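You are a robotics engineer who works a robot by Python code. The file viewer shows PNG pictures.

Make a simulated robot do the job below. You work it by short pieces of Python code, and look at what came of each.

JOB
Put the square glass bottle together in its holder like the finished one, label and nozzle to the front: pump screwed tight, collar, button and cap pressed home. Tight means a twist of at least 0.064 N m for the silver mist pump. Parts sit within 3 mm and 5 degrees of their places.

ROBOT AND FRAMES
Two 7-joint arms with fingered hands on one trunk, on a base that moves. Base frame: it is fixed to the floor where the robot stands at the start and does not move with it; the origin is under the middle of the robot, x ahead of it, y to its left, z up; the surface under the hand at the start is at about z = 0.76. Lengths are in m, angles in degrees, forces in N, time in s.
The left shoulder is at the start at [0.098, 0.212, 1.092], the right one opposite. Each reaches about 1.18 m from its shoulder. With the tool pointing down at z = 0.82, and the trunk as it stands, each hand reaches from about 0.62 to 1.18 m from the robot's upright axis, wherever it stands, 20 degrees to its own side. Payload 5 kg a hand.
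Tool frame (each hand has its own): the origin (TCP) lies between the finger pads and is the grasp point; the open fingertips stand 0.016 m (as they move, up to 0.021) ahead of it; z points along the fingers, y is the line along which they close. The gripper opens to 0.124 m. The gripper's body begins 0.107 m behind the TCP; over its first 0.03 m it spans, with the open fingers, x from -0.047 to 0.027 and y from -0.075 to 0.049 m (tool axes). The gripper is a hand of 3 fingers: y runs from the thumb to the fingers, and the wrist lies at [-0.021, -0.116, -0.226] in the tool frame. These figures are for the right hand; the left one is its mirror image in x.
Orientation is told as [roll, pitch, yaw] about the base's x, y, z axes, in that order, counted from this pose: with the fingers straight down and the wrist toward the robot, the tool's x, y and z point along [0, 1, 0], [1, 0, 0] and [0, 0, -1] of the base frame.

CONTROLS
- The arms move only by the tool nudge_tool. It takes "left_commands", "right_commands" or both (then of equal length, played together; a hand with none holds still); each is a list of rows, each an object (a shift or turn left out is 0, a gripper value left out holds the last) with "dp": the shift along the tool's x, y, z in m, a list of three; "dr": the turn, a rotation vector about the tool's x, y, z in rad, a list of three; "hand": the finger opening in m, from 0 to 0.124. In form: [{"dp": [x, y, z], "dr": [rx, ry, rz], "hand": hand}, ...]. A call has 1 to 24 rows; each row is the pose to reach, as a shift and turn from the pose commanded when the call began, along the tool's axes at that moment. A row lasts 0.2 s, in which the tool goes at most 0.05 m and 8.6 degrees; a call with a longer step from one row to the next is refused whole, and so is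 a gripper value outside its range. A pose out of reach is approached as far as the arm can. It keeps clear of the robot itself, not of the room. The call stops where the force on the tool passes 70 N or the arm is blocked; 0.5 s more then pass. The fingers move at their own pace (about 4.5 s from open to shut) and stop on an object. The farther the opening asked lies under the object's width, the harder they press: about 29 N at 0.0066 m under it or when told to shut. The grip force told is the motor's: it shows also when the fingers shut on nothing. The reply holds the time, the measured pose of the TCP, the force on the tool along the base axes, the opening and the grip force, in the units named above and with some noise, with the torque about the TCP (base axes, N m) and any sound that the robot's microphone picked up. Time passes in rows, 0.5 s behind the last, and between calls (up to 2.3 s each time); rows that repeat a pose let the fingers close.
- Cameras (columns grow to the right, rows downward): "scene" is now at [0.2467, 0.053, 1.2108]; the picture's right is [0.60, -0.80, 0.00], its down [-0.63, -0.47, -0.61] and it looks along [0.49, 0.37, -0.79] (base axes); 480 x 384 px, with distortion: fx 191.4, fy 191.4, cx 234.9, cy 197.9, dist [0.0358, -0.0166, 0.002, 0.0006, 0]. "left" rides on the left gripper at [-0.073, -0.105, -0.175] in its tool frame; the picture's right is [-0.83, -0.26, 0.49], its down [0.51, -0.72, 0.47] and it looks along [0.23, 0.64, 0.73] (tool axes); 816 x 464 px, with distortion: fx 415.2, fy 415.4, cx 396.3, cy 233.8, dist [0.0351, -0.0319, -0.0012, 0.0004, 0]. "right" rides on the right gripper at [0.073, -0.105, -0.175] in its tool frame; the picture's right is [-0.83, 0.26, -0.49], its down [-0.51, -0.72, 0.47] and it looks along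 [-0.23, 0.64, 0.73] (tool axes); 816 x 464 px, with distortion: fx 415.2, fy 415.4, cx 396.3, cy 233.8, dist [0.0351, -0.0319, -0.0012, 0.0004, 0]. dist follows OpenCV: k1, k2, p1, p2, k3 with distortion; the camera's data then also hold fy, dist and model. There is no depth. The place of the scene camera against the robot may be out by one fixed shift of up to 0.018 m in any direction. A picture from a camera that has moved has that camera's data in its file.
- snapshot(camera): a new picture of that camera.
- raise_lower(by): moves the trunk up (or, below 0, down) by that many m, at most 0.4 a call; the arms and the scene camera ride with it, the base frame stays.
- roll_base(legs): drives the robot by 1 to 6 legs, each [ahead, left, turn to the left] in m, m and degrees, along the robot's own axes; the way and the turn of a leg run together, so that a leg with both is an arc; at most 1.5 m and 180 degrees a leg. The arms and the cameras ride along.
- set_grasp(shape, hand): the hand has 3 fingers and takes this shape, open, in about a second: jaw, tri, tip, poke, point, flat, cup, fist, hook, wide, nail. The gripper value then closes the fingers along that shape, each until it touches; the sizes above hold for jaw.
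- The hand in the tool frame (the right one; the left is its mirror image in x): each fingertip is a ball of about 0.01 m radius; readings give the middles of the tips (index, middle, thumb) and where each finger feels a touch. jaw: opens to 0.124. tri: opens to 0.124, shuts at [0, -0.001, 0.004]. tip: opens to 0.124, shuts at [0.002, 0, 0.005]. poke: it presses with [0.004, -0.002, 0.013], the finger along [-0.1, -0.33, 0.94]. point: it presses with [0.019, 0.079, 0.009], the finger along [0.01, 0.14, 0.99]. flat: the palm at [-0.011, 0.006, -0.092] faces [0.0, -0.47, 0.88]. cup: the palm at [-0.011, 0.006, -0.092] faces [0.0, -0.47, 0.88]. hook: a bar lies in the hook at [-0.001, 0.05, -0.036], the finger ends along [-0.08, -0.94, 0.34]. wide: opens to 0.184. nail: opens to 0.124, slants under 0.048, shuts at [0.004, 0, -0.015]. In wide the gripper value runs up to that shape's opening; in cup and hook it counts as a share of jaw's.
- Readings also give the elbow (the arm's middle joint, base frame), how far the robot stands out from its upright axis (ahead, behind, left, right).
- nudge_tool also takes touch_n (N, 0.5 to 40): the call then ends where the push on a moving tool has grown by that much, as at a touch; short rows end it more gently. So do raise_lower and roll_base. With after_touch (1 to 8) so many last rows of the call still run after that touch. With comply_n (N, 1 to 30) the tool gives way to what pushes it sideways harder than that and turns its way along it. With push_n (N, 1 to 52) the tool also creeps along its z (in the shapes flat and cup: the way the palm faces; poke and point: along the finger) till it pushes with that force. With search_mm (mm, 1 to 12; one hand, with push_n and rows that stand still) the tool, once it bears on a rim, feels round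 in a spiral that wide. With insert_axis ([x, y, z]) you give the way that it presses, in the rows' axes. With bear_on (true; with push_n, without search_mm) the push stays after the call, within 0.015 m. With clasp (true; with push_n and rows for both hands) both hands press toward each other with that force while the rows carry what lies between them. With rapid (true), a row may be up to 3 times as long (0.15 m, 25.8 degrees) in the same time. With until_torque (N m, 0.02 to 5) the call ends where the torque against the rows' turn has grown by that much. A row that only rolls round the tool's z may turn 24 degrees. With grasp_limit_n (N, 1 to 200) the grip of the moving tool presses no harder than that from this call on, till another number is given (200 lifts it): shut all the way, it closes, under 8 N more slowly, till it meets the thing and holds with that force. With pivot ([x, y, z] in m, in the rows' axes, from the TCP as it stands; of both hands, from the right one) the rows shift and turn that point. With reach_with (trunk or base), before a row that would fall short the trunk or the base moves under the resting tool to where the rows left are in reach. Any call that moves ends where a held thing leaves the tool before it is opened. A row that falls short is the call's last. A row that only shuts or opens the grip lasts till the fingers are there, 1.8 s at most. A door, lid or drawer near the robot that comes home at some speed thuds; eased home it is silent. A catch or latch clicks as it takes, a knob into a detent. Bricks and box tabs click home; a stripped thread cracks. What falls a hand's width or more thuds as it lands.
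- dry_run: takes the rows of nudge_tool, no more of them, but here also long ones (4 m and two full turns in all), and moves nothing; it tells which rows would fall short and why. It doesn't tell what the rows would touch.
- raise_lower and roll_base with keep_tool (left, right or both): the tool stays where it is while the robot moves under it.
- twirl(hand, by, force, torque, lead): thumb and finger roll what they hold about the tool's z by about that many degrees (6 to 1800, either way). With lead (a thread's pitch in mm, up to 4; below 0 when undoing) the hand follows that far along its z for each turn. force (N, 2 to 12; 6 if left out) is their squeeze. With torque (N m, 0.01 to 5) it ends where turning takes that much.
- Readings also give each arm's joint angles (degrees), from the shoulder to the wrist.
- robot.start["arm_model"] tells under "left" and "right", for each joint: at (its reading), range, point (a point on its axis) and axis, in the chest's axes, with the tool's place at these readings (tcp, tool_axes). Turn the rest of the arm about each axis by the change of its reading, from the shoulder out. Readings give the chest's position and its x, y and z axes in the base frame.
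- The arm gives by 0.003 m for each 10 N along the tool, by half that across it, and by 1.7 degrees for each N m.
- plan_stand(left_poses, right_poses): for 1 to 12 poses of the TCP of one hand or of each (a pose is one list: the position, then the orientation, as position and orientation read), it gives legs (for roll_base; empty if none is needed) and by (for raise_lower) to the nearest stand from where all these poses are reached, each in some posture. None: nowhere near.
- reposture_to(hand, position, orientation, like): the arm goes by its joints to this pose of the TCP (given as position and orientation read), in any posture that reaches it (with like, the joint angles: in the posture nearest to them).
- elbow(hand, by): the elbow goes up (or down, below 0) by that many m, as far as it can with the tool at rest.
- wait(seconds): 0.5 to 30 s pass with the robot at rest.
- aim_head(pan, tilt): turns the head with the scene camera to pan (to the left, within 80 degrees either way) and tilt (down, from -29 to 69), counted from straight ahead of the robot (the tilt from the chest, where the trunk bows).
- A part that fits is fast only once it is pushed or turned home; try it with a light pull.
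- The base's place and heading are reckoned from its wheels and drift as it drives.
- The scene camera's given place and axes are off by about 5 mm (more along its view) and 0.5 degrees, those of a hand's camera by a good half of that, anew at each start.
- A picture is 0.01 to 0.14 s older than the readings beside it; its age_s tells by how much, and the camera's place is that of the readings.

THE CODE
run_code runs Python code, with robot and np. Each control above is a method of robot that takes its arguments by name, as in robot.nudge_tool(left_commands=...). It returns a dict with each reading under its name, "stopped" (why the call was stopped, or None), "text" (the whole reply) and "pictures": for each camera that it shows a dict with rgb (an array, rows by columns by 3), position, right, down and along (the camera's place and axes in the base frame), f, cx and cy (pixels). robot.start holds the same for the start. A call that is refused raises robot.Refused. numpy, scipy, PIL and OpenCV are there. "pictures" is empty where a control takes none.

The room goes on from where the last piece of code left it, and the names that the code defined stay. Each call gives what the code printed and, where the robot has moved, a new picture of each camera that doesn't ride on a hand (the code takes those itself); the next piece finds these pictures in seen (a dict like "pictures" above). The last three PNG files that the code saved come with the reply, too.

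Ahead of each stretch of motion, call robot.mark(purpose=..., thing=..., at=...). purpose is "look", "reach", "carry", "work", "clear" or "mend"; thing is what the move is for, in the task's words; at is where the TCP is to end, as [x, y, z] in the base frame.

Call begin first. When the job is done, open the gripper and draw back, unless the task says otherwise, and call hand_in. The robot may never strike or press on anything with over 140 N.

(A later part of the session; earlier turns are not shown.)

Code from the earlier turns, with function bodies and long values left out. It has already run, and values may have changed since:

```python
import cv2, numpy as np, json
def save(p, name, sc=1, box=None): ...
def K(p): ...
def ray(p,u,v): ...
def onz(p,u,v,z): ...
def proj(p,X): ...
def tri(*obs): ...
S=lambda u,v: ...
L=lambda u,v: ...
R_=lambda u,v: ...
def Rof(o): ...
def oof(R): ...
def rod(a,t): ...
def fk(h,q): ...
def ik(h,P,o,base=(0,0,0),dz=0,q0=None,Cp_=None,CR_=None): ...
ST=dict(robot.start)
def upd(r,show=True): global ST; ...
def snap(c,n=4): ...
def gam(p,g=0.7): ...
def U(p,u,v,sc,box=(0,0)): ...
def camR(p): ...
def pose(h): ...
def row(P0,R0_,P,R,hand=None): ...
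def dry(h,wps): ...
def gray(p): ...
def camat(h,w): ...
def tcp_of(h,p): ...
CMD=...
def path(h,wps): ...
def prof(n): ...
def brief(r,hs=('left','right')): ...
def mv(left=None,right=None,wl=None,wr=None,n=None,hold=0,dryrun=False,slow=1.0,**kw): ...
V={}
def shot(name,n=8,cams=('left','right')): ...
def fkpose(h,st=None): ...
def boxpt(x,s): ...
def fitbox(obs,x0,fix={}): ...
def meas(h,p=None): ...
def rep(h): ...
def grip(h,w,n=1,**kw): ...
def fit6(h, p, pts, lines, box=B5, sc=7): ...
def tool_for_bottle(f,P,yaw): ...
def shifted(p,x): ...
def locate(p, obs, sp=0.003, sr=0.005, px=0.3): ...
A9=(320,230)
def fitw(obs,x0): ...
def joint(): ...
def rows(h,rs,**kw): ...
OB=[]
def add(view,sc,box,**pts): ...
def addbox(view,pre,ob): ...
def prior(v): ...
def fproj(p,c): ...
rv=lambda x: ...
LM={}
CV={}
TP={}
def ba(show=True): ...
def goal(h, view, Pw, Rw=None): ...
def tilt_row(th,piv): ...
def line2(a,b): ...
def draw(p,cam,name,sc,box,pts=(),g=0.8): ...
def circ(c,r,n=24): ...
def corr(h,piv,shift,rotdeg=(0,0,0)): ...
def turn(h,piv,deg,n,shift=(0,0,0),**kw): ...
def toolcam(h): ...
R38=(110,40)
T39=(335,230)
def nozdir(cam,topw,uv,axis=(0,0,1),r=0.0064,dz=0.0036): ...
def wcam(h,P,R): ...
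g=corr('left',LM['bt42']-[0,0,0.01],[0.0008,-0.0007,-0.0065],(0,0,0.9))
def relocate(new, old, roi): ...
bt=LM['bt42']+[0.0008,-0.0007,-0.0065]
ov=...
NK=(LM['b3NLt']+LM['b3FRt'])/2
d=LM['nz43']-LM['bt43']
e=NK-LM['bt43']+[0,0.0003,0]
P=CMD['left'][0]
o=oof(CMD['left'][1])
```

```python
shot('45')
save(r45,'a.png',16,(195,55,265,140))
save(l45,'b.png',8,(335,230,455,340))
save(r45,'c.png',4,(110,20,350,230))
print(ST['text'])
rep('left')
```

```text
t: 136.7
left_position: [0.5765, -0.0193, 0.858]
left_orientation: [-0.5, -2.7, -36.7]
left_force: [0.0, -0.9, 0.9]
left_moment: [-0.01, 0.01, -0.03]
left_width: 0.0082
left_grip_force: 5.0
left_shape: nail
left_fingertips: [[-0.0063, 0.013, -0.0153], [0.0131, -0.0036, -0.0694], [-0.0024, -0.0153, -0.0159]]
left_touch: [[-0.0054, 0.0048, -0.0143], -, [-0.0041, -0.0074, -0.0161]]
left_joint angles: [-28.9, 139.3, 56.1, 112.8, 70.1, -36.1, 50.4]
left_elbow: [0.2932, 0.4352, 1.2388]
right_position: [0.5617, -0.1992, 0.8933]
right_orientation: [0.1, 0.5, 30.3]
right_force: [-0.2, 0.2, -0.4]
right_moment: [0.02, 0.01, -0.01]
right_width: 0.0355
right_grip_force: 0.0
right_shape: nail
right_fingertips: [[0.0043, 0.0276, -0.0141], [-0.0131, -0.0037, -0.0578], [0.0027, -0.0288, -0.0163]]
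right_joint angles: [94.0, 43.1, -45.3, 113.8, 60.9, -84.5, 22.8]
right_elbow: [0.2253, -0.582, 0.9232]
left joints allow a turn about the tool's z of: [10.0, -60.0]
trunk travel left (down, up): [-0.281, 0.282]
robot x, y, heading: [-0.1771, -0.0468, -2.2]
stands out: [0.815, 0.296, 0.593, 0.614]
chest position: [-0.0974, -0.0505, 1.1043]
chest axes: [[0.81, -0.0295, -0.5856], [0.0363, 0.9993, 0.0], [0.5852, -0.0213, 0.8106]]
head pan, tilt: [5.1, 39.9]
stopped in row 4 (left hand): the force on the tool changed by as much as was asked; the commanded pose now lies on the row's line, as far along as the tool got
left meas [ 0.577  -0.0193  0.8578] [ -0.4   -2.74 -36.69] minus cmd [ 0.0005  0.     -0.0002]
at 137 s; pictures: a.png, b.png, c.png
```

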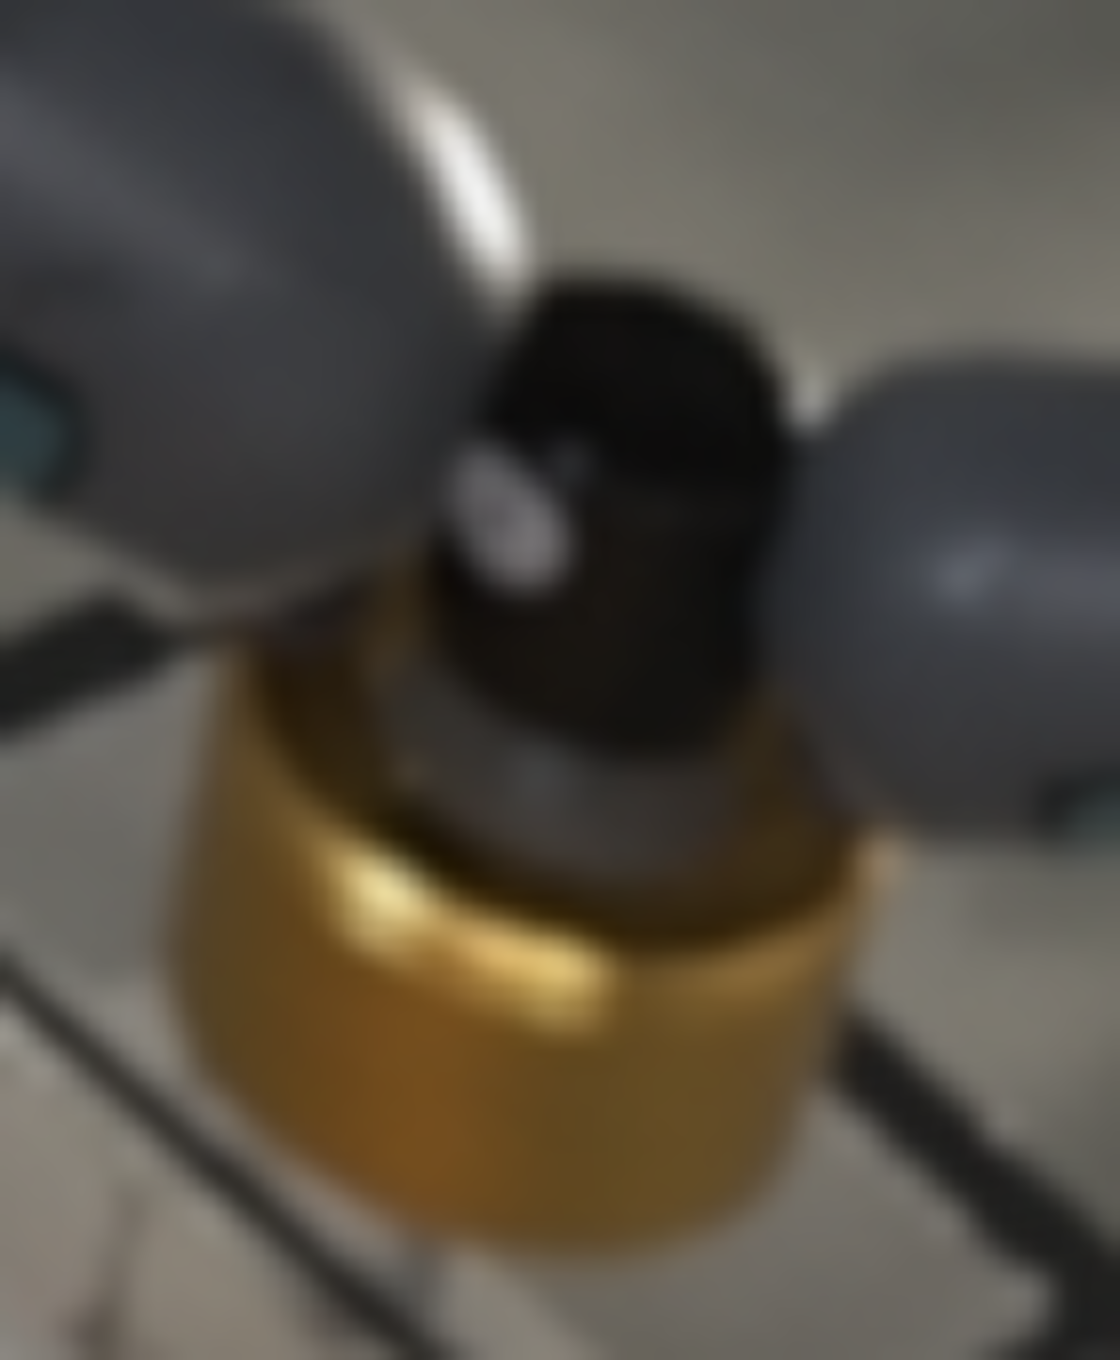

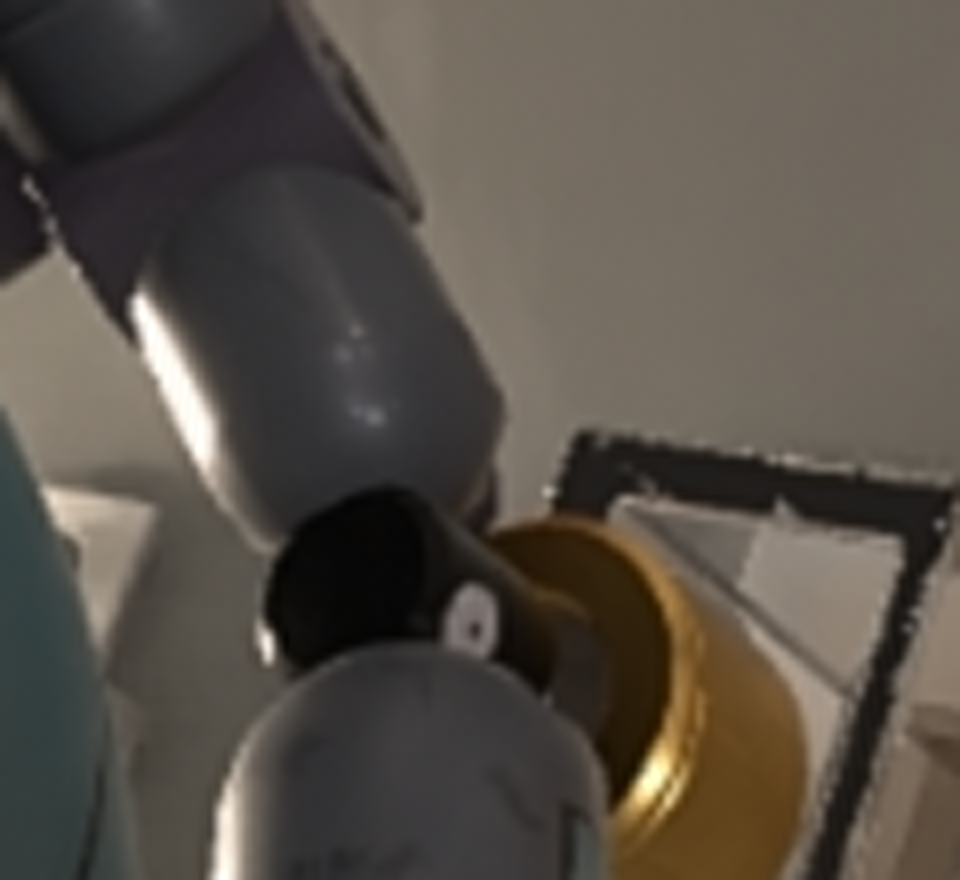

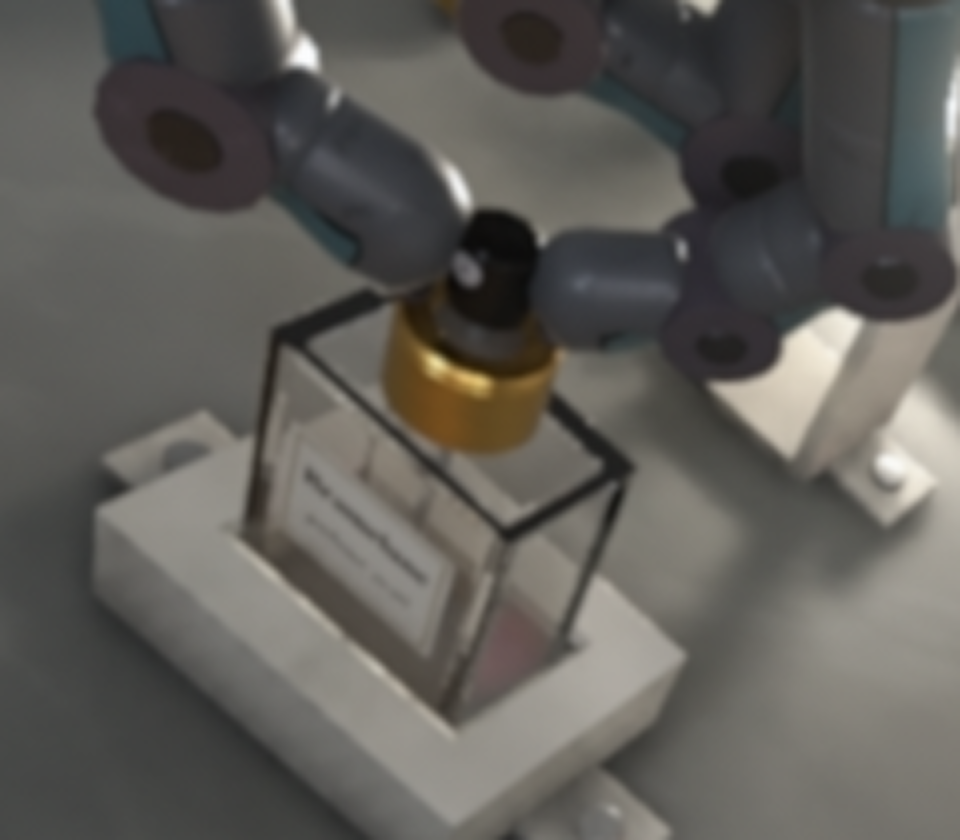

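```python
print(NK)
print([k for k in CV.keys()][-10:])
c=np.array([0.5738,-0.0227])
L=[(circ([*c,0.8648],0.0057),(0,255,0)),(circ([*c,0.8786],0.0057),(255,0,0)),(circ([*c,0.8575],0.0122),(0,255,255)),(circ([*c,0.8575],0.0066),(0,255,255)),(circ([*c,0.841],0.0122),(0,255,255))]
draw(r45,CV['r42'],'a.png',16,(195,55,265,140),L,0.6)
```

```text
[ 0.5737 -0.0228  0.8405]
['r25', 'l29', 'r29', 'l32', 'r32', 'l38', 'r38', 'l42', 'r42', 'l43']
at 137 s; pictures: a.png
```

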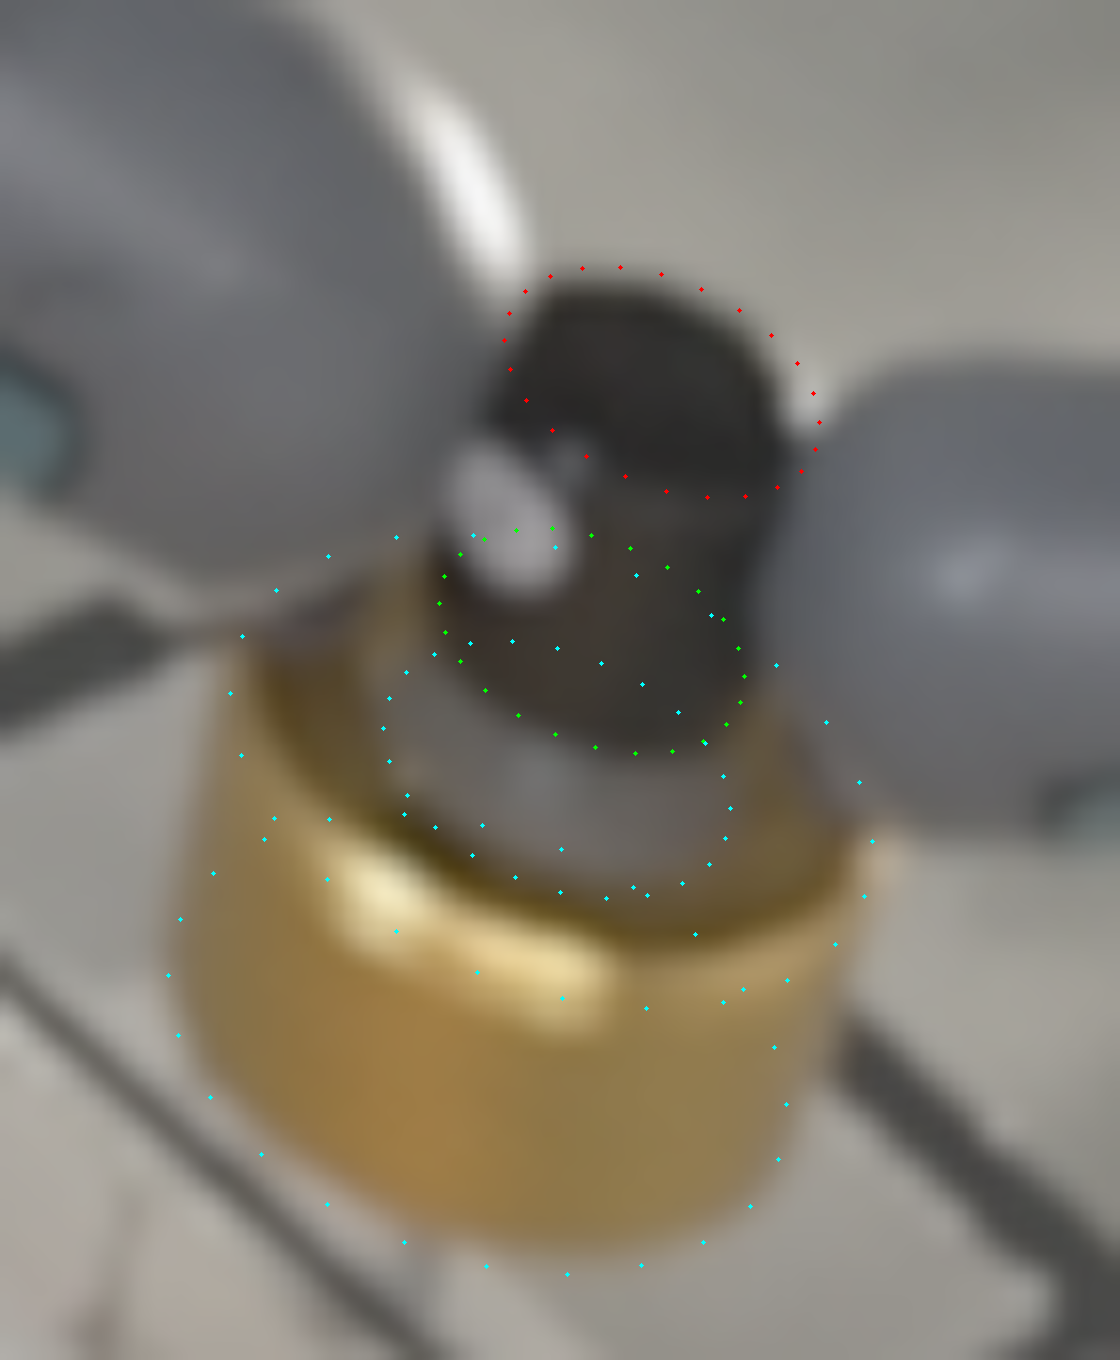

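```python
print([o for o in OB if o[0] in('l43','l42')])
print(TP['l43'][0],oof(TP['l43'][1]))
P,R=prior('l45');print(P,oof(R))
save(gam(l45,0.8),'b.png',5,(320,230,560,440))
save(gam(l43,0.8),'c.png',5,(320,230,560,440))
```

```text
[('l42', 'hNRt', 523.4, 306.2, 0.35), ('l42', 'hNRb', 534.6, 321.2, 0.35), ('l42', 'hNLt', 493.2, 449.6, 0.35), ('l42', 'hNLb', 507.8, 455.2, 0.35), ('l42', 'hR', 490.4, 294.8, 0.35), ('l42', 'hL', 449.8, 456.2, 0.35), ('l42', 'b3NRt', 459.8, 294.6, 0.35), ('l42', 'b3FRt', 412.4, 287.0, 0.35), ('l42', 'b3NLt', 434.0, 389.6, 0.35), ('l42', 'bt42', 376.9375, 302.4375, 0.35), ('l42', 'nz42', 393.3125, 308.3125, 0.35), ('l43', 'hNRt', 522.8, 304.6, 0.35), ('l43', 'hNRb', 534.4, 320.6, 0.35), ('l43', 'hNLt', 489.6, 450.8, 0.35), ('l43', 'hNLb', 504.8, 456.6, 0.35), ('l43', 'hR', 489.4, 292.8, 0.35), ('l43', 'hL', 445.8, 456.6, 0.35), ('l43', 'b3NRt', 457.0, 291.4, 0.35), ('l43', 'b3FRt', 408.6, 283.2, 0.35), ('l43', 'b3NLt', 428.4, 388.0, 0.35), ('l43', 'bt43', 377.1875, 302.4375, 0.35), ('l43', 'nz43', 393.5625, 308.1875, 0.35)]
[ 0.5777 -0.0202  0.8589] [ -0.4165  -2.7246 -36.5563]
[ 0.577  -0.0193  0.8578] [ -0.4004  -2.7374 -36.691 ]
at 137 s; pictures: b.png, c.png
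```

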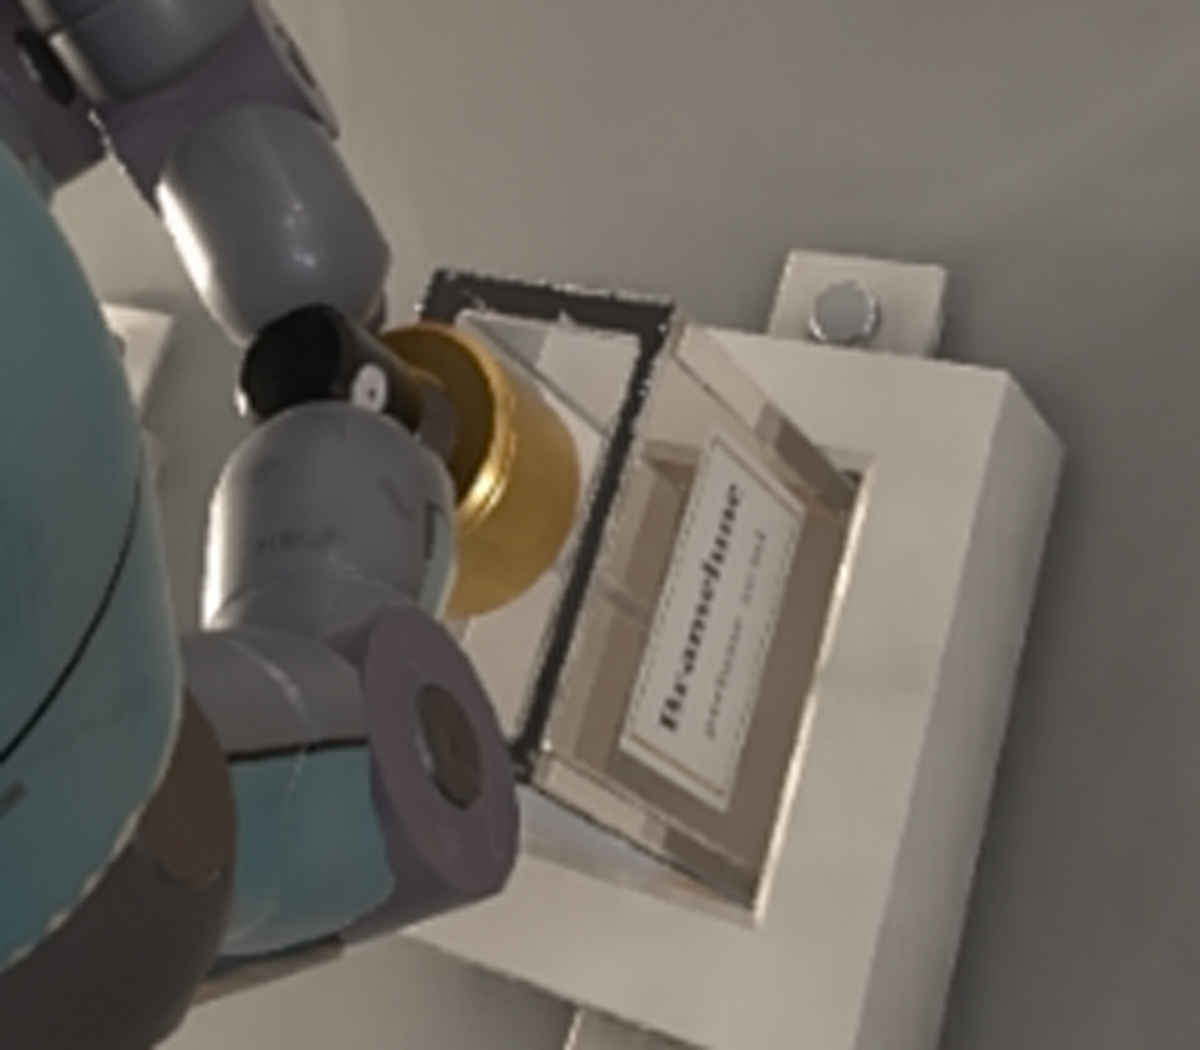

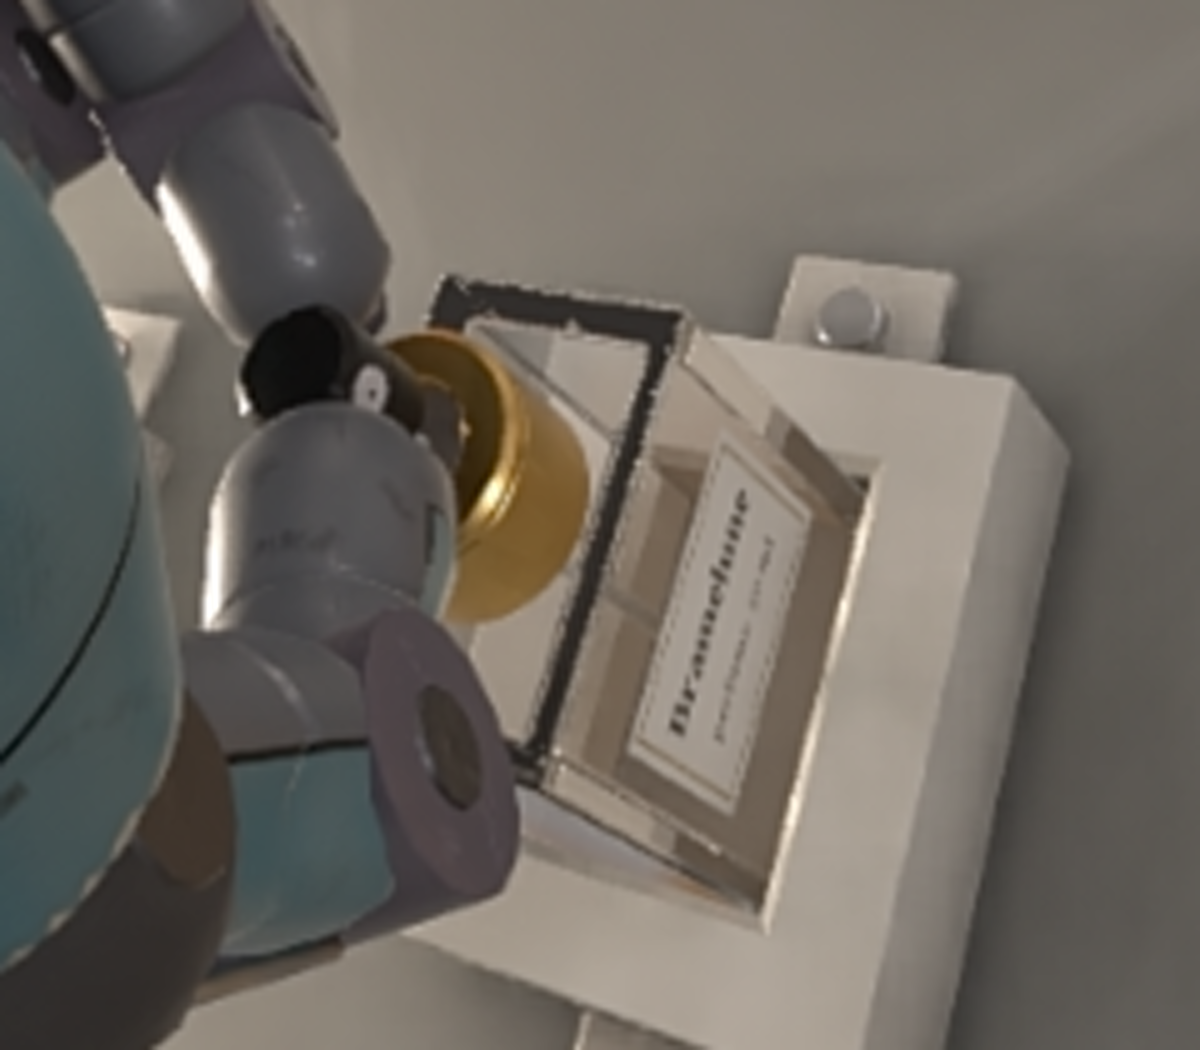

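```python
add('l45',5,(320,230),hNRt=(1007,370),hNRb=(1065,451),hNLt=(842,1104),hR=(842,311),b3NRt=(675,303),b3FRt=(433,263),b3NLt=(530,787)) if False else None
# sub-pixel shift of landmarks between l43 and l45 by template matching
def track(pa,pb,uv,w=7):
    a=cv2.cvtColor(np.clip(pa['rgb'],0,255).astype(np.uint8),cv2.COLOR_RGB2GRAY);b=cv2.cvtColor(np.clip(pb['rgb'],0,255).astype(np.uint8),cv2.COLOR_RGB2GRAY)
    p=np.float32(uv).reshape(-1,1,2);q,s,e=cv2.calcOpticalFlowPyrLK(a,b,p,None,winSize=(2*w+1,2*w+1),maxLevel=1)
    return q.reshape(-1,2)
obs=[o for o in OB if o[0]=='l43']
q=track(l43,l45,[o[2:4] for o in obs],6)
for o,x in zip(obs,q): print(o[1],np.round(x-np.array(o[2:4]),2))
for o,x in zip(obs,q):
    if o[1] not in('bt43','nz43'): OB.append(('l45',o[1],float(x[0]),float(x[1]),0.35))
ba(False)
print(TP['l45'][0],oof(TP['l45'][1]));print(TP['l43'][0],oof(TP['l43'][1]))
draw(l45,CV['l45'],'b.png',12,(355,270,455,370),L,0.6)
draw(r45,CV['r42'],'a.png',16,(195,55,265,140),L,0.6)
```

```text
hNRt [-1.14 -1.08]
hNRb [-1.11 -1.15]
hNLt [-1.73 -0.72]
hNLb [-1.48 -0.81]
hR [-1.18 -1.15]
hL [-1.62 -0.96]
b3NRt [-1.43 -1.41]
b3FRt [-1.88 -1.68]
b3NLt [-0.72 -0.56]
bt43 [ 0.32 -0.91]
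nz43 [-0.13 -0.1 ]
HE left [-0.3  0.4  1.5] [-0.16  0.09 -0.13] sd [0.5 0.5 1.6] right [ 3.4 -2.2 -1.5] [-0.04  0.06  0.1 ] sd [0.7 0.6 1.5] pre [-0.5987  1.4736 -2.8763]
[ 0.5774 -0.0201  0.8575] [ -0.473   -2.6717 -36.6064]
[ 0.5776 -0.0201  0.8589] [ -0.394   -2.7458 -36.5649]
at 137 s; pictures: b.png, a.png
```

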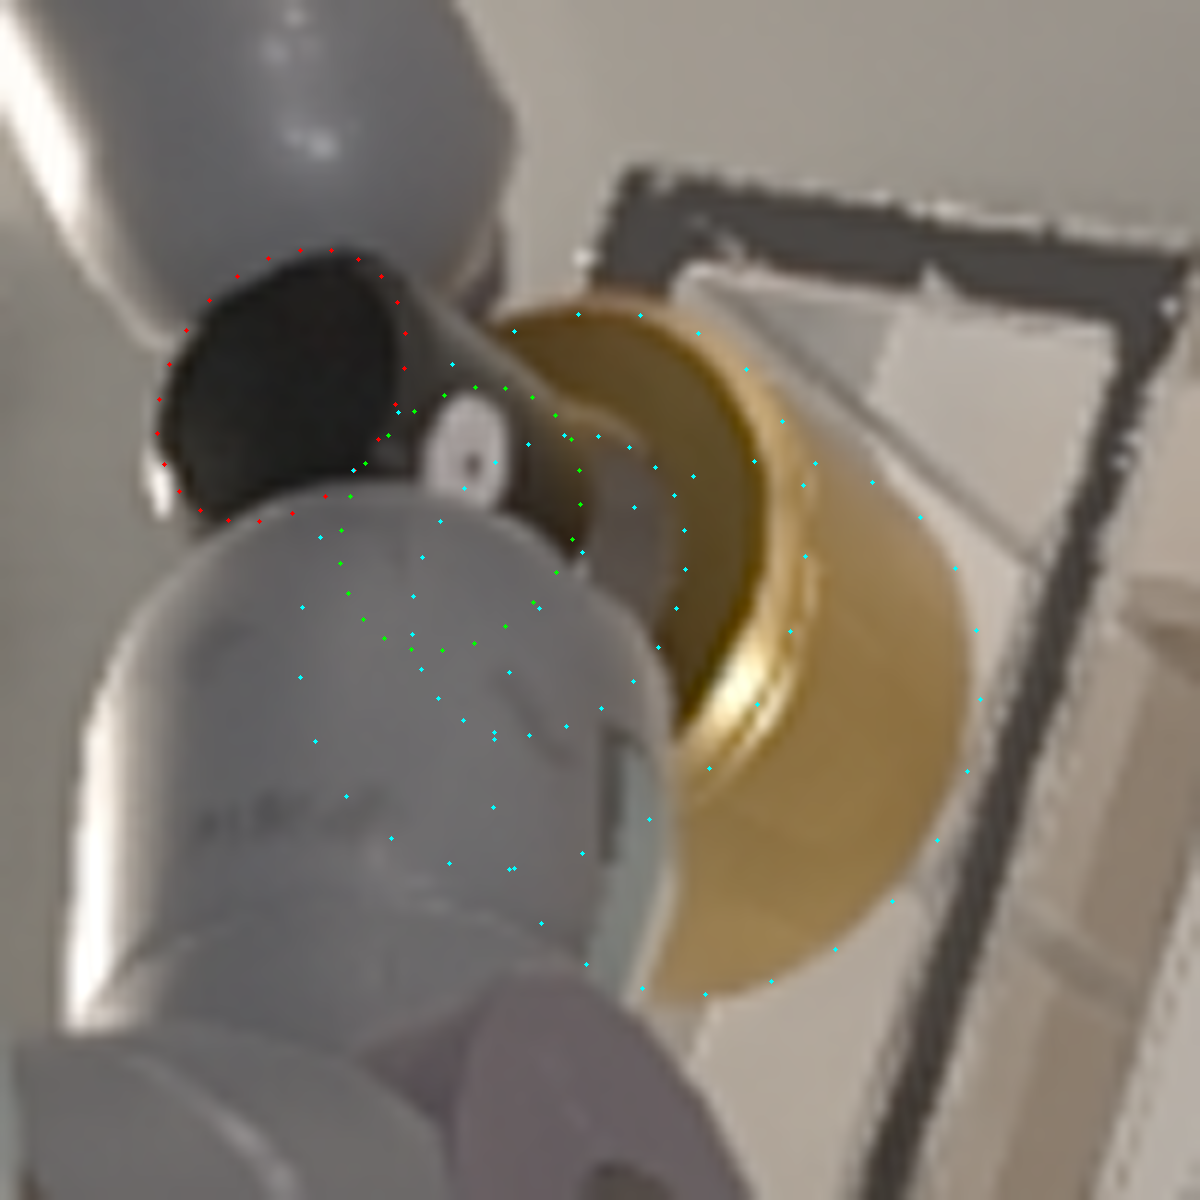

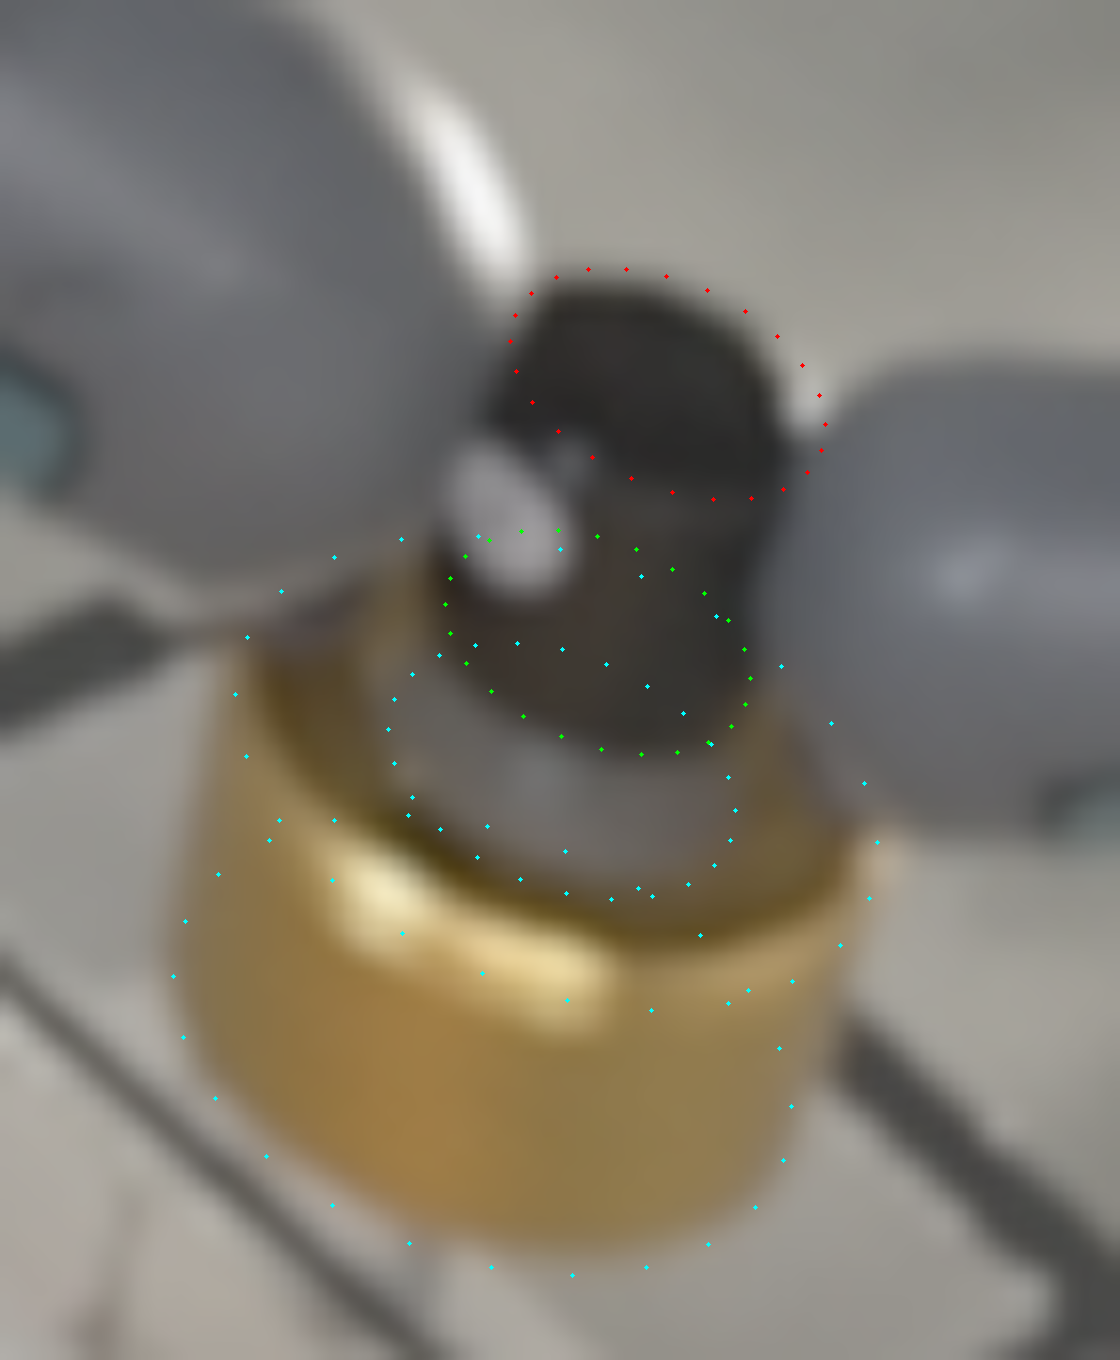

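```python
robot.mark(purpose='work',thing='button',at=[0.577,-0.0195,0.853])
ax=(CMD['left'][1].T@np.array([0,0,-1.])).round(4).tolist();print(ax)
try:
    r=rows('left',[{'hand':0.0}]*6,push_n=7,grasp_limit_n=14,insert_axis=ax)
except robot.Refused as e:
    print('refused',e)
    r=rows('left',[{'hand':0.0}]*6,push_n=7,grasp_limit_n=14)
shot('46')
draw(r46,CV['r42'],'a.png',16,(195,55,265,140),L,0.6)
save(gam(l46,0.6),'b.png',12,(355,270,455,370))
```

```text
[0.0017, -0.0427, 0.9991]
t 138.1 stopped: None
   left_position: [0.5772, -0.0193, 0.8546]
   left_orientation: [-0.5, -2.8, -36.7]
   left_force: [0.0, 0.9, 7.0]
   left_mean force: [0.56, 0.09, 5.07]
   left_moment: [-0.03, 0.08, 0.03]
   left_width: 0.008
   left_grip_force: 14.1
   left_shape: nail
   left_fingertips: [[-0.0059, 0.0123, -0.015], [0.0129, -0.0035, -0.0692], [-0.0037, -0.0147, -0.0167]]
   left_touch: [[-0.0046, 0.0058, -0.0124], -, [-0.0041, -0.0075, -0.0131]]
   left_joint angles: [-29.1, 139.3, 56.0, 112.8, 69.7, -35.9, 50.7]
   left_elbow: [0.2916, 0.437, 1.2347]
   left joints allow a turn about the tool's z of: [10.0, -60.0]
left meas [ 0.5773 -0.0194  0.8551] [ -0.47  -2.89 -36.68] minus cmd [0. 0. 0.]
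at 138 s; pictures: scene, a.png, b.png
```

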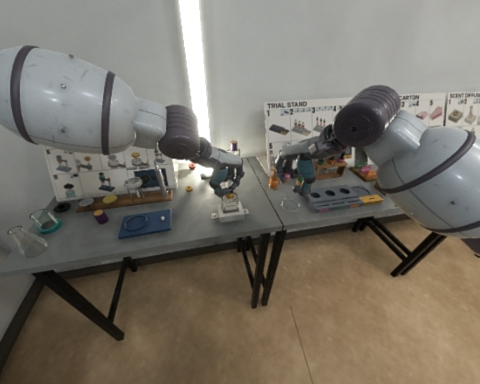

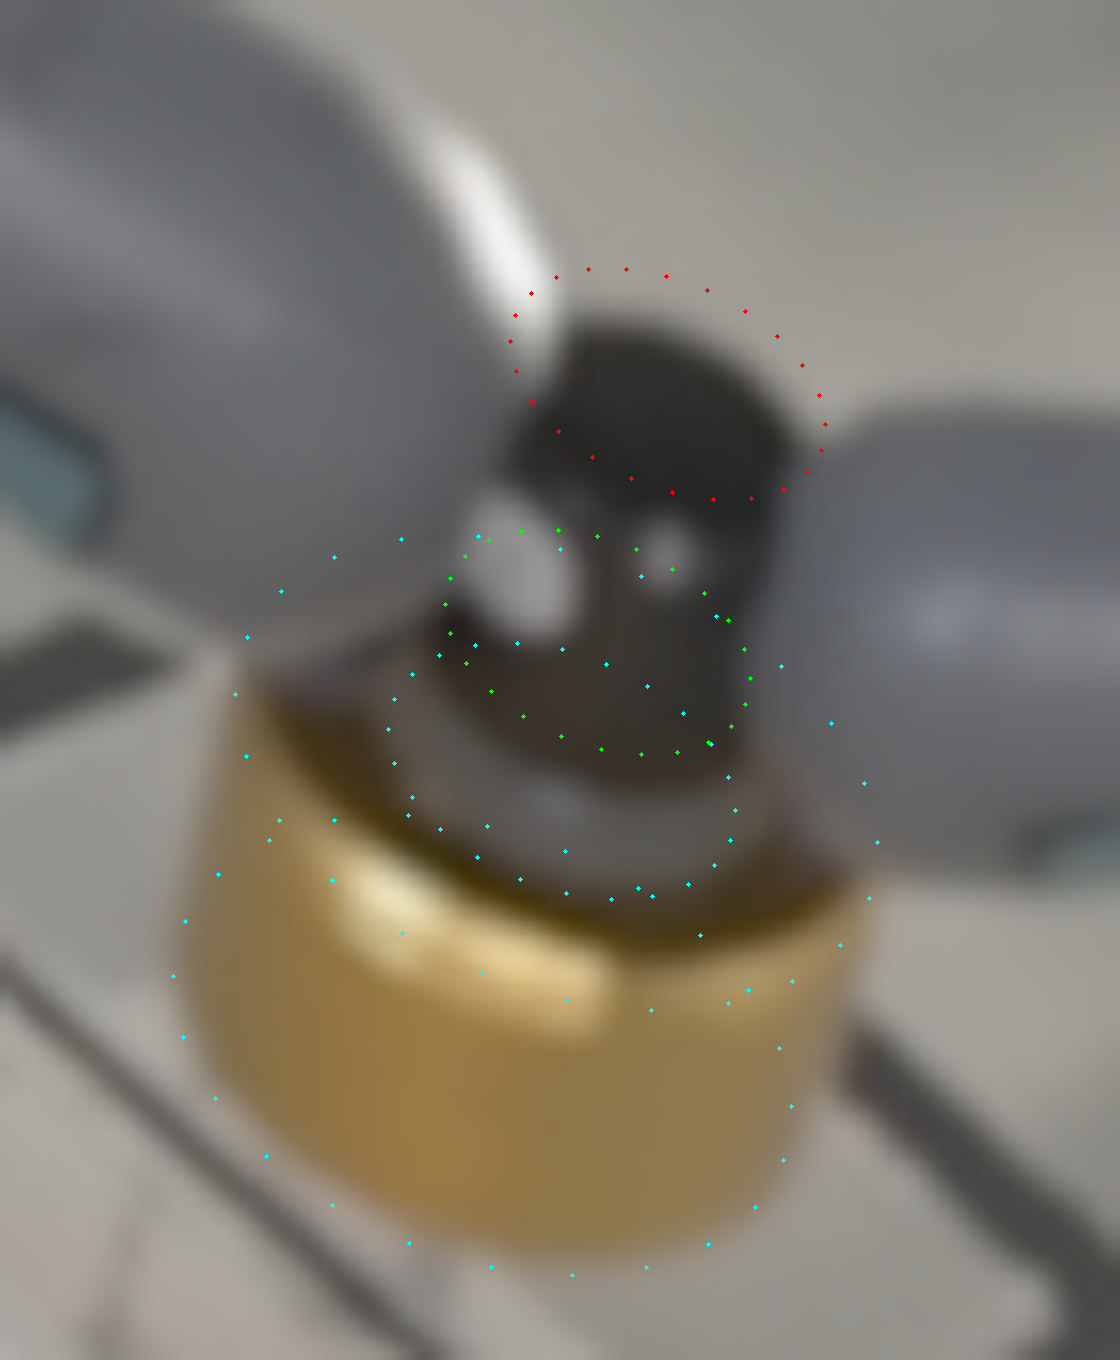

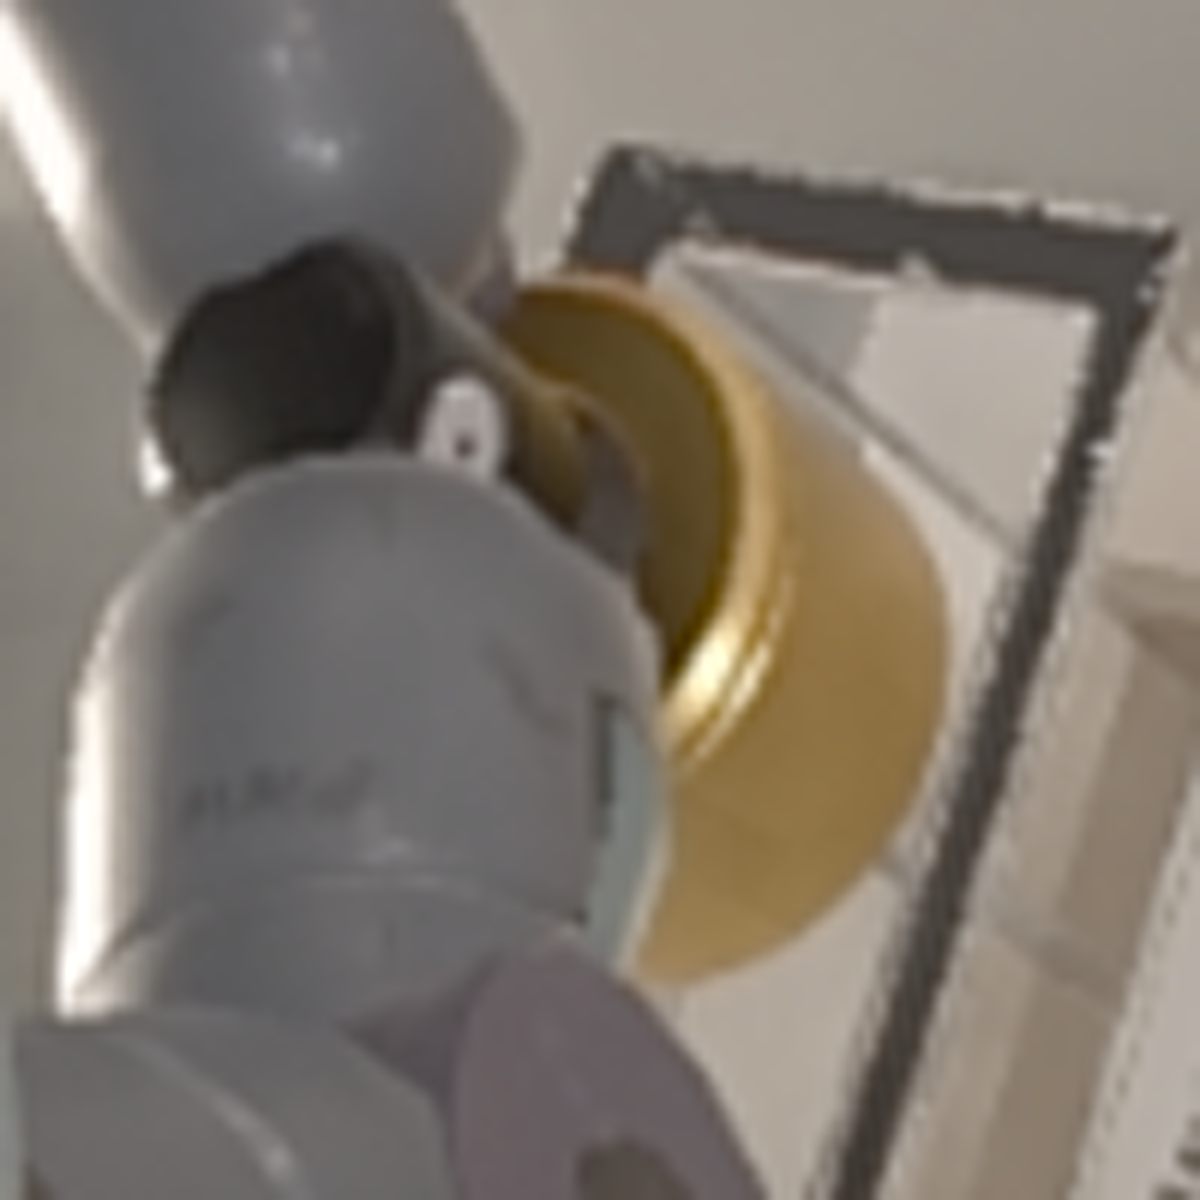

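```python
def follow(va,vb,skip=()):
    obs=[o for o in OB if o[0]==va and not o[1].startswith(('bt','nz')) and o[1] not in skip]
    q=track(V[va],V[vb],[o[2:4] for o in obs],6)
    for o,x in zip(obs,q): OB.append((vb,o[1],float(x[0]),float(x[1]),0.35))
    print({o[1]:np.round(x-np.array(o[2:4]),1).tolist() for o,x in zip(obs,q)})
follow('l45','l46');ba(False)
print(TP['l46'][0],oof(TP['l46'][1]))
B12=(355,270);R16=(195,55)
nzl=U(CV['l46'],463,441,12,B12);nzr=U(CV['r42'],517,567,16,R16)
btl=U(CV['l46'],280,372,12,B12);btr=U(CV['r42'],655,425,16,R16)
nz=tri(nzl,nzr);bt=tri(btl,btr);print(nz,bt)
nz0=tri(U(CV['l45'],472,463,12,B12),U(CV['r42'],508,520,16,R16));bt0=tri(U(CV['l45'],282,385,12,B12),U(CV['r42'],640,390,16,R16));print(nz0,bt0)
print([o for o in OB if o[1] in('nz42','bt42','nz43','bt43')])
save(gam(r46,0.45),'a.png',16,(195,55,265,140));save(gam(r45,0.45),'c.png',16,(195,55,265,140))
```

```text
{'hNRt': [-1.2, -1.2], 'hNRb': [-0.8, -0.8], 'hNLt': [-1.5, -0.2], 'hNLb': [-1.6, 0.1], 'hR': [-1.1, -0.7], 'hL': [-1.9, 0.2], 'b3NRt': [-1.9, -1.4], 'b3FRt': [-1.5, -1.7], 'b3NLt': [-1.0, -0.4]}
HE left [-0.4  0.5  1.6] [-0.14  0.09 -0.14] sd [0.5 0.5 1.5] right [ 3.5 -2.1 -1.4] [-0.05  0.05  0.1 ] sd [0.7 0.6 1.5] pre [-0.6485  1.5314 -2.9437]
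[ 0.5775 -0.0201  0.8551] [ -0.5481  -2.7944 -36.6143]
(array([ 0.5676, -0.0246,  0.8722]), [0.0001, 0.0001]) (array([ 0.5733, -0.023 ,  0.877 ]), [0.0001, 0.0001])
(array([ 0.5671, -0.024 ,  0.874 ]), [0.0, 0.0]) (array([ 0.5728, -0.0226,  0.8788]), [0.0005, 0.0005])
[('l42', 'bt42', 376.9375, 302.4375, 0.35), ('l42', 'nz42', 393.3125, 308.3125, 0.35), ('r42', 'bt42', 236.25, 68.08333333333333, 0.35), ('r42', 'nz42', 227.08333333333331, 76.25, 0.35), ('l43', 'bt43', 377.1875, 302.4375, 0.35), ('l43', 'nz43', 393.5625, 308.1875, 0.35), ('r42', 'bt43', 235.75, 76.41666666666666, 0.35), ('r42', 'nz43', 226.75, 84.58333333333334, 0.35)]
at 138 s; pictures: a.png, c.png
```

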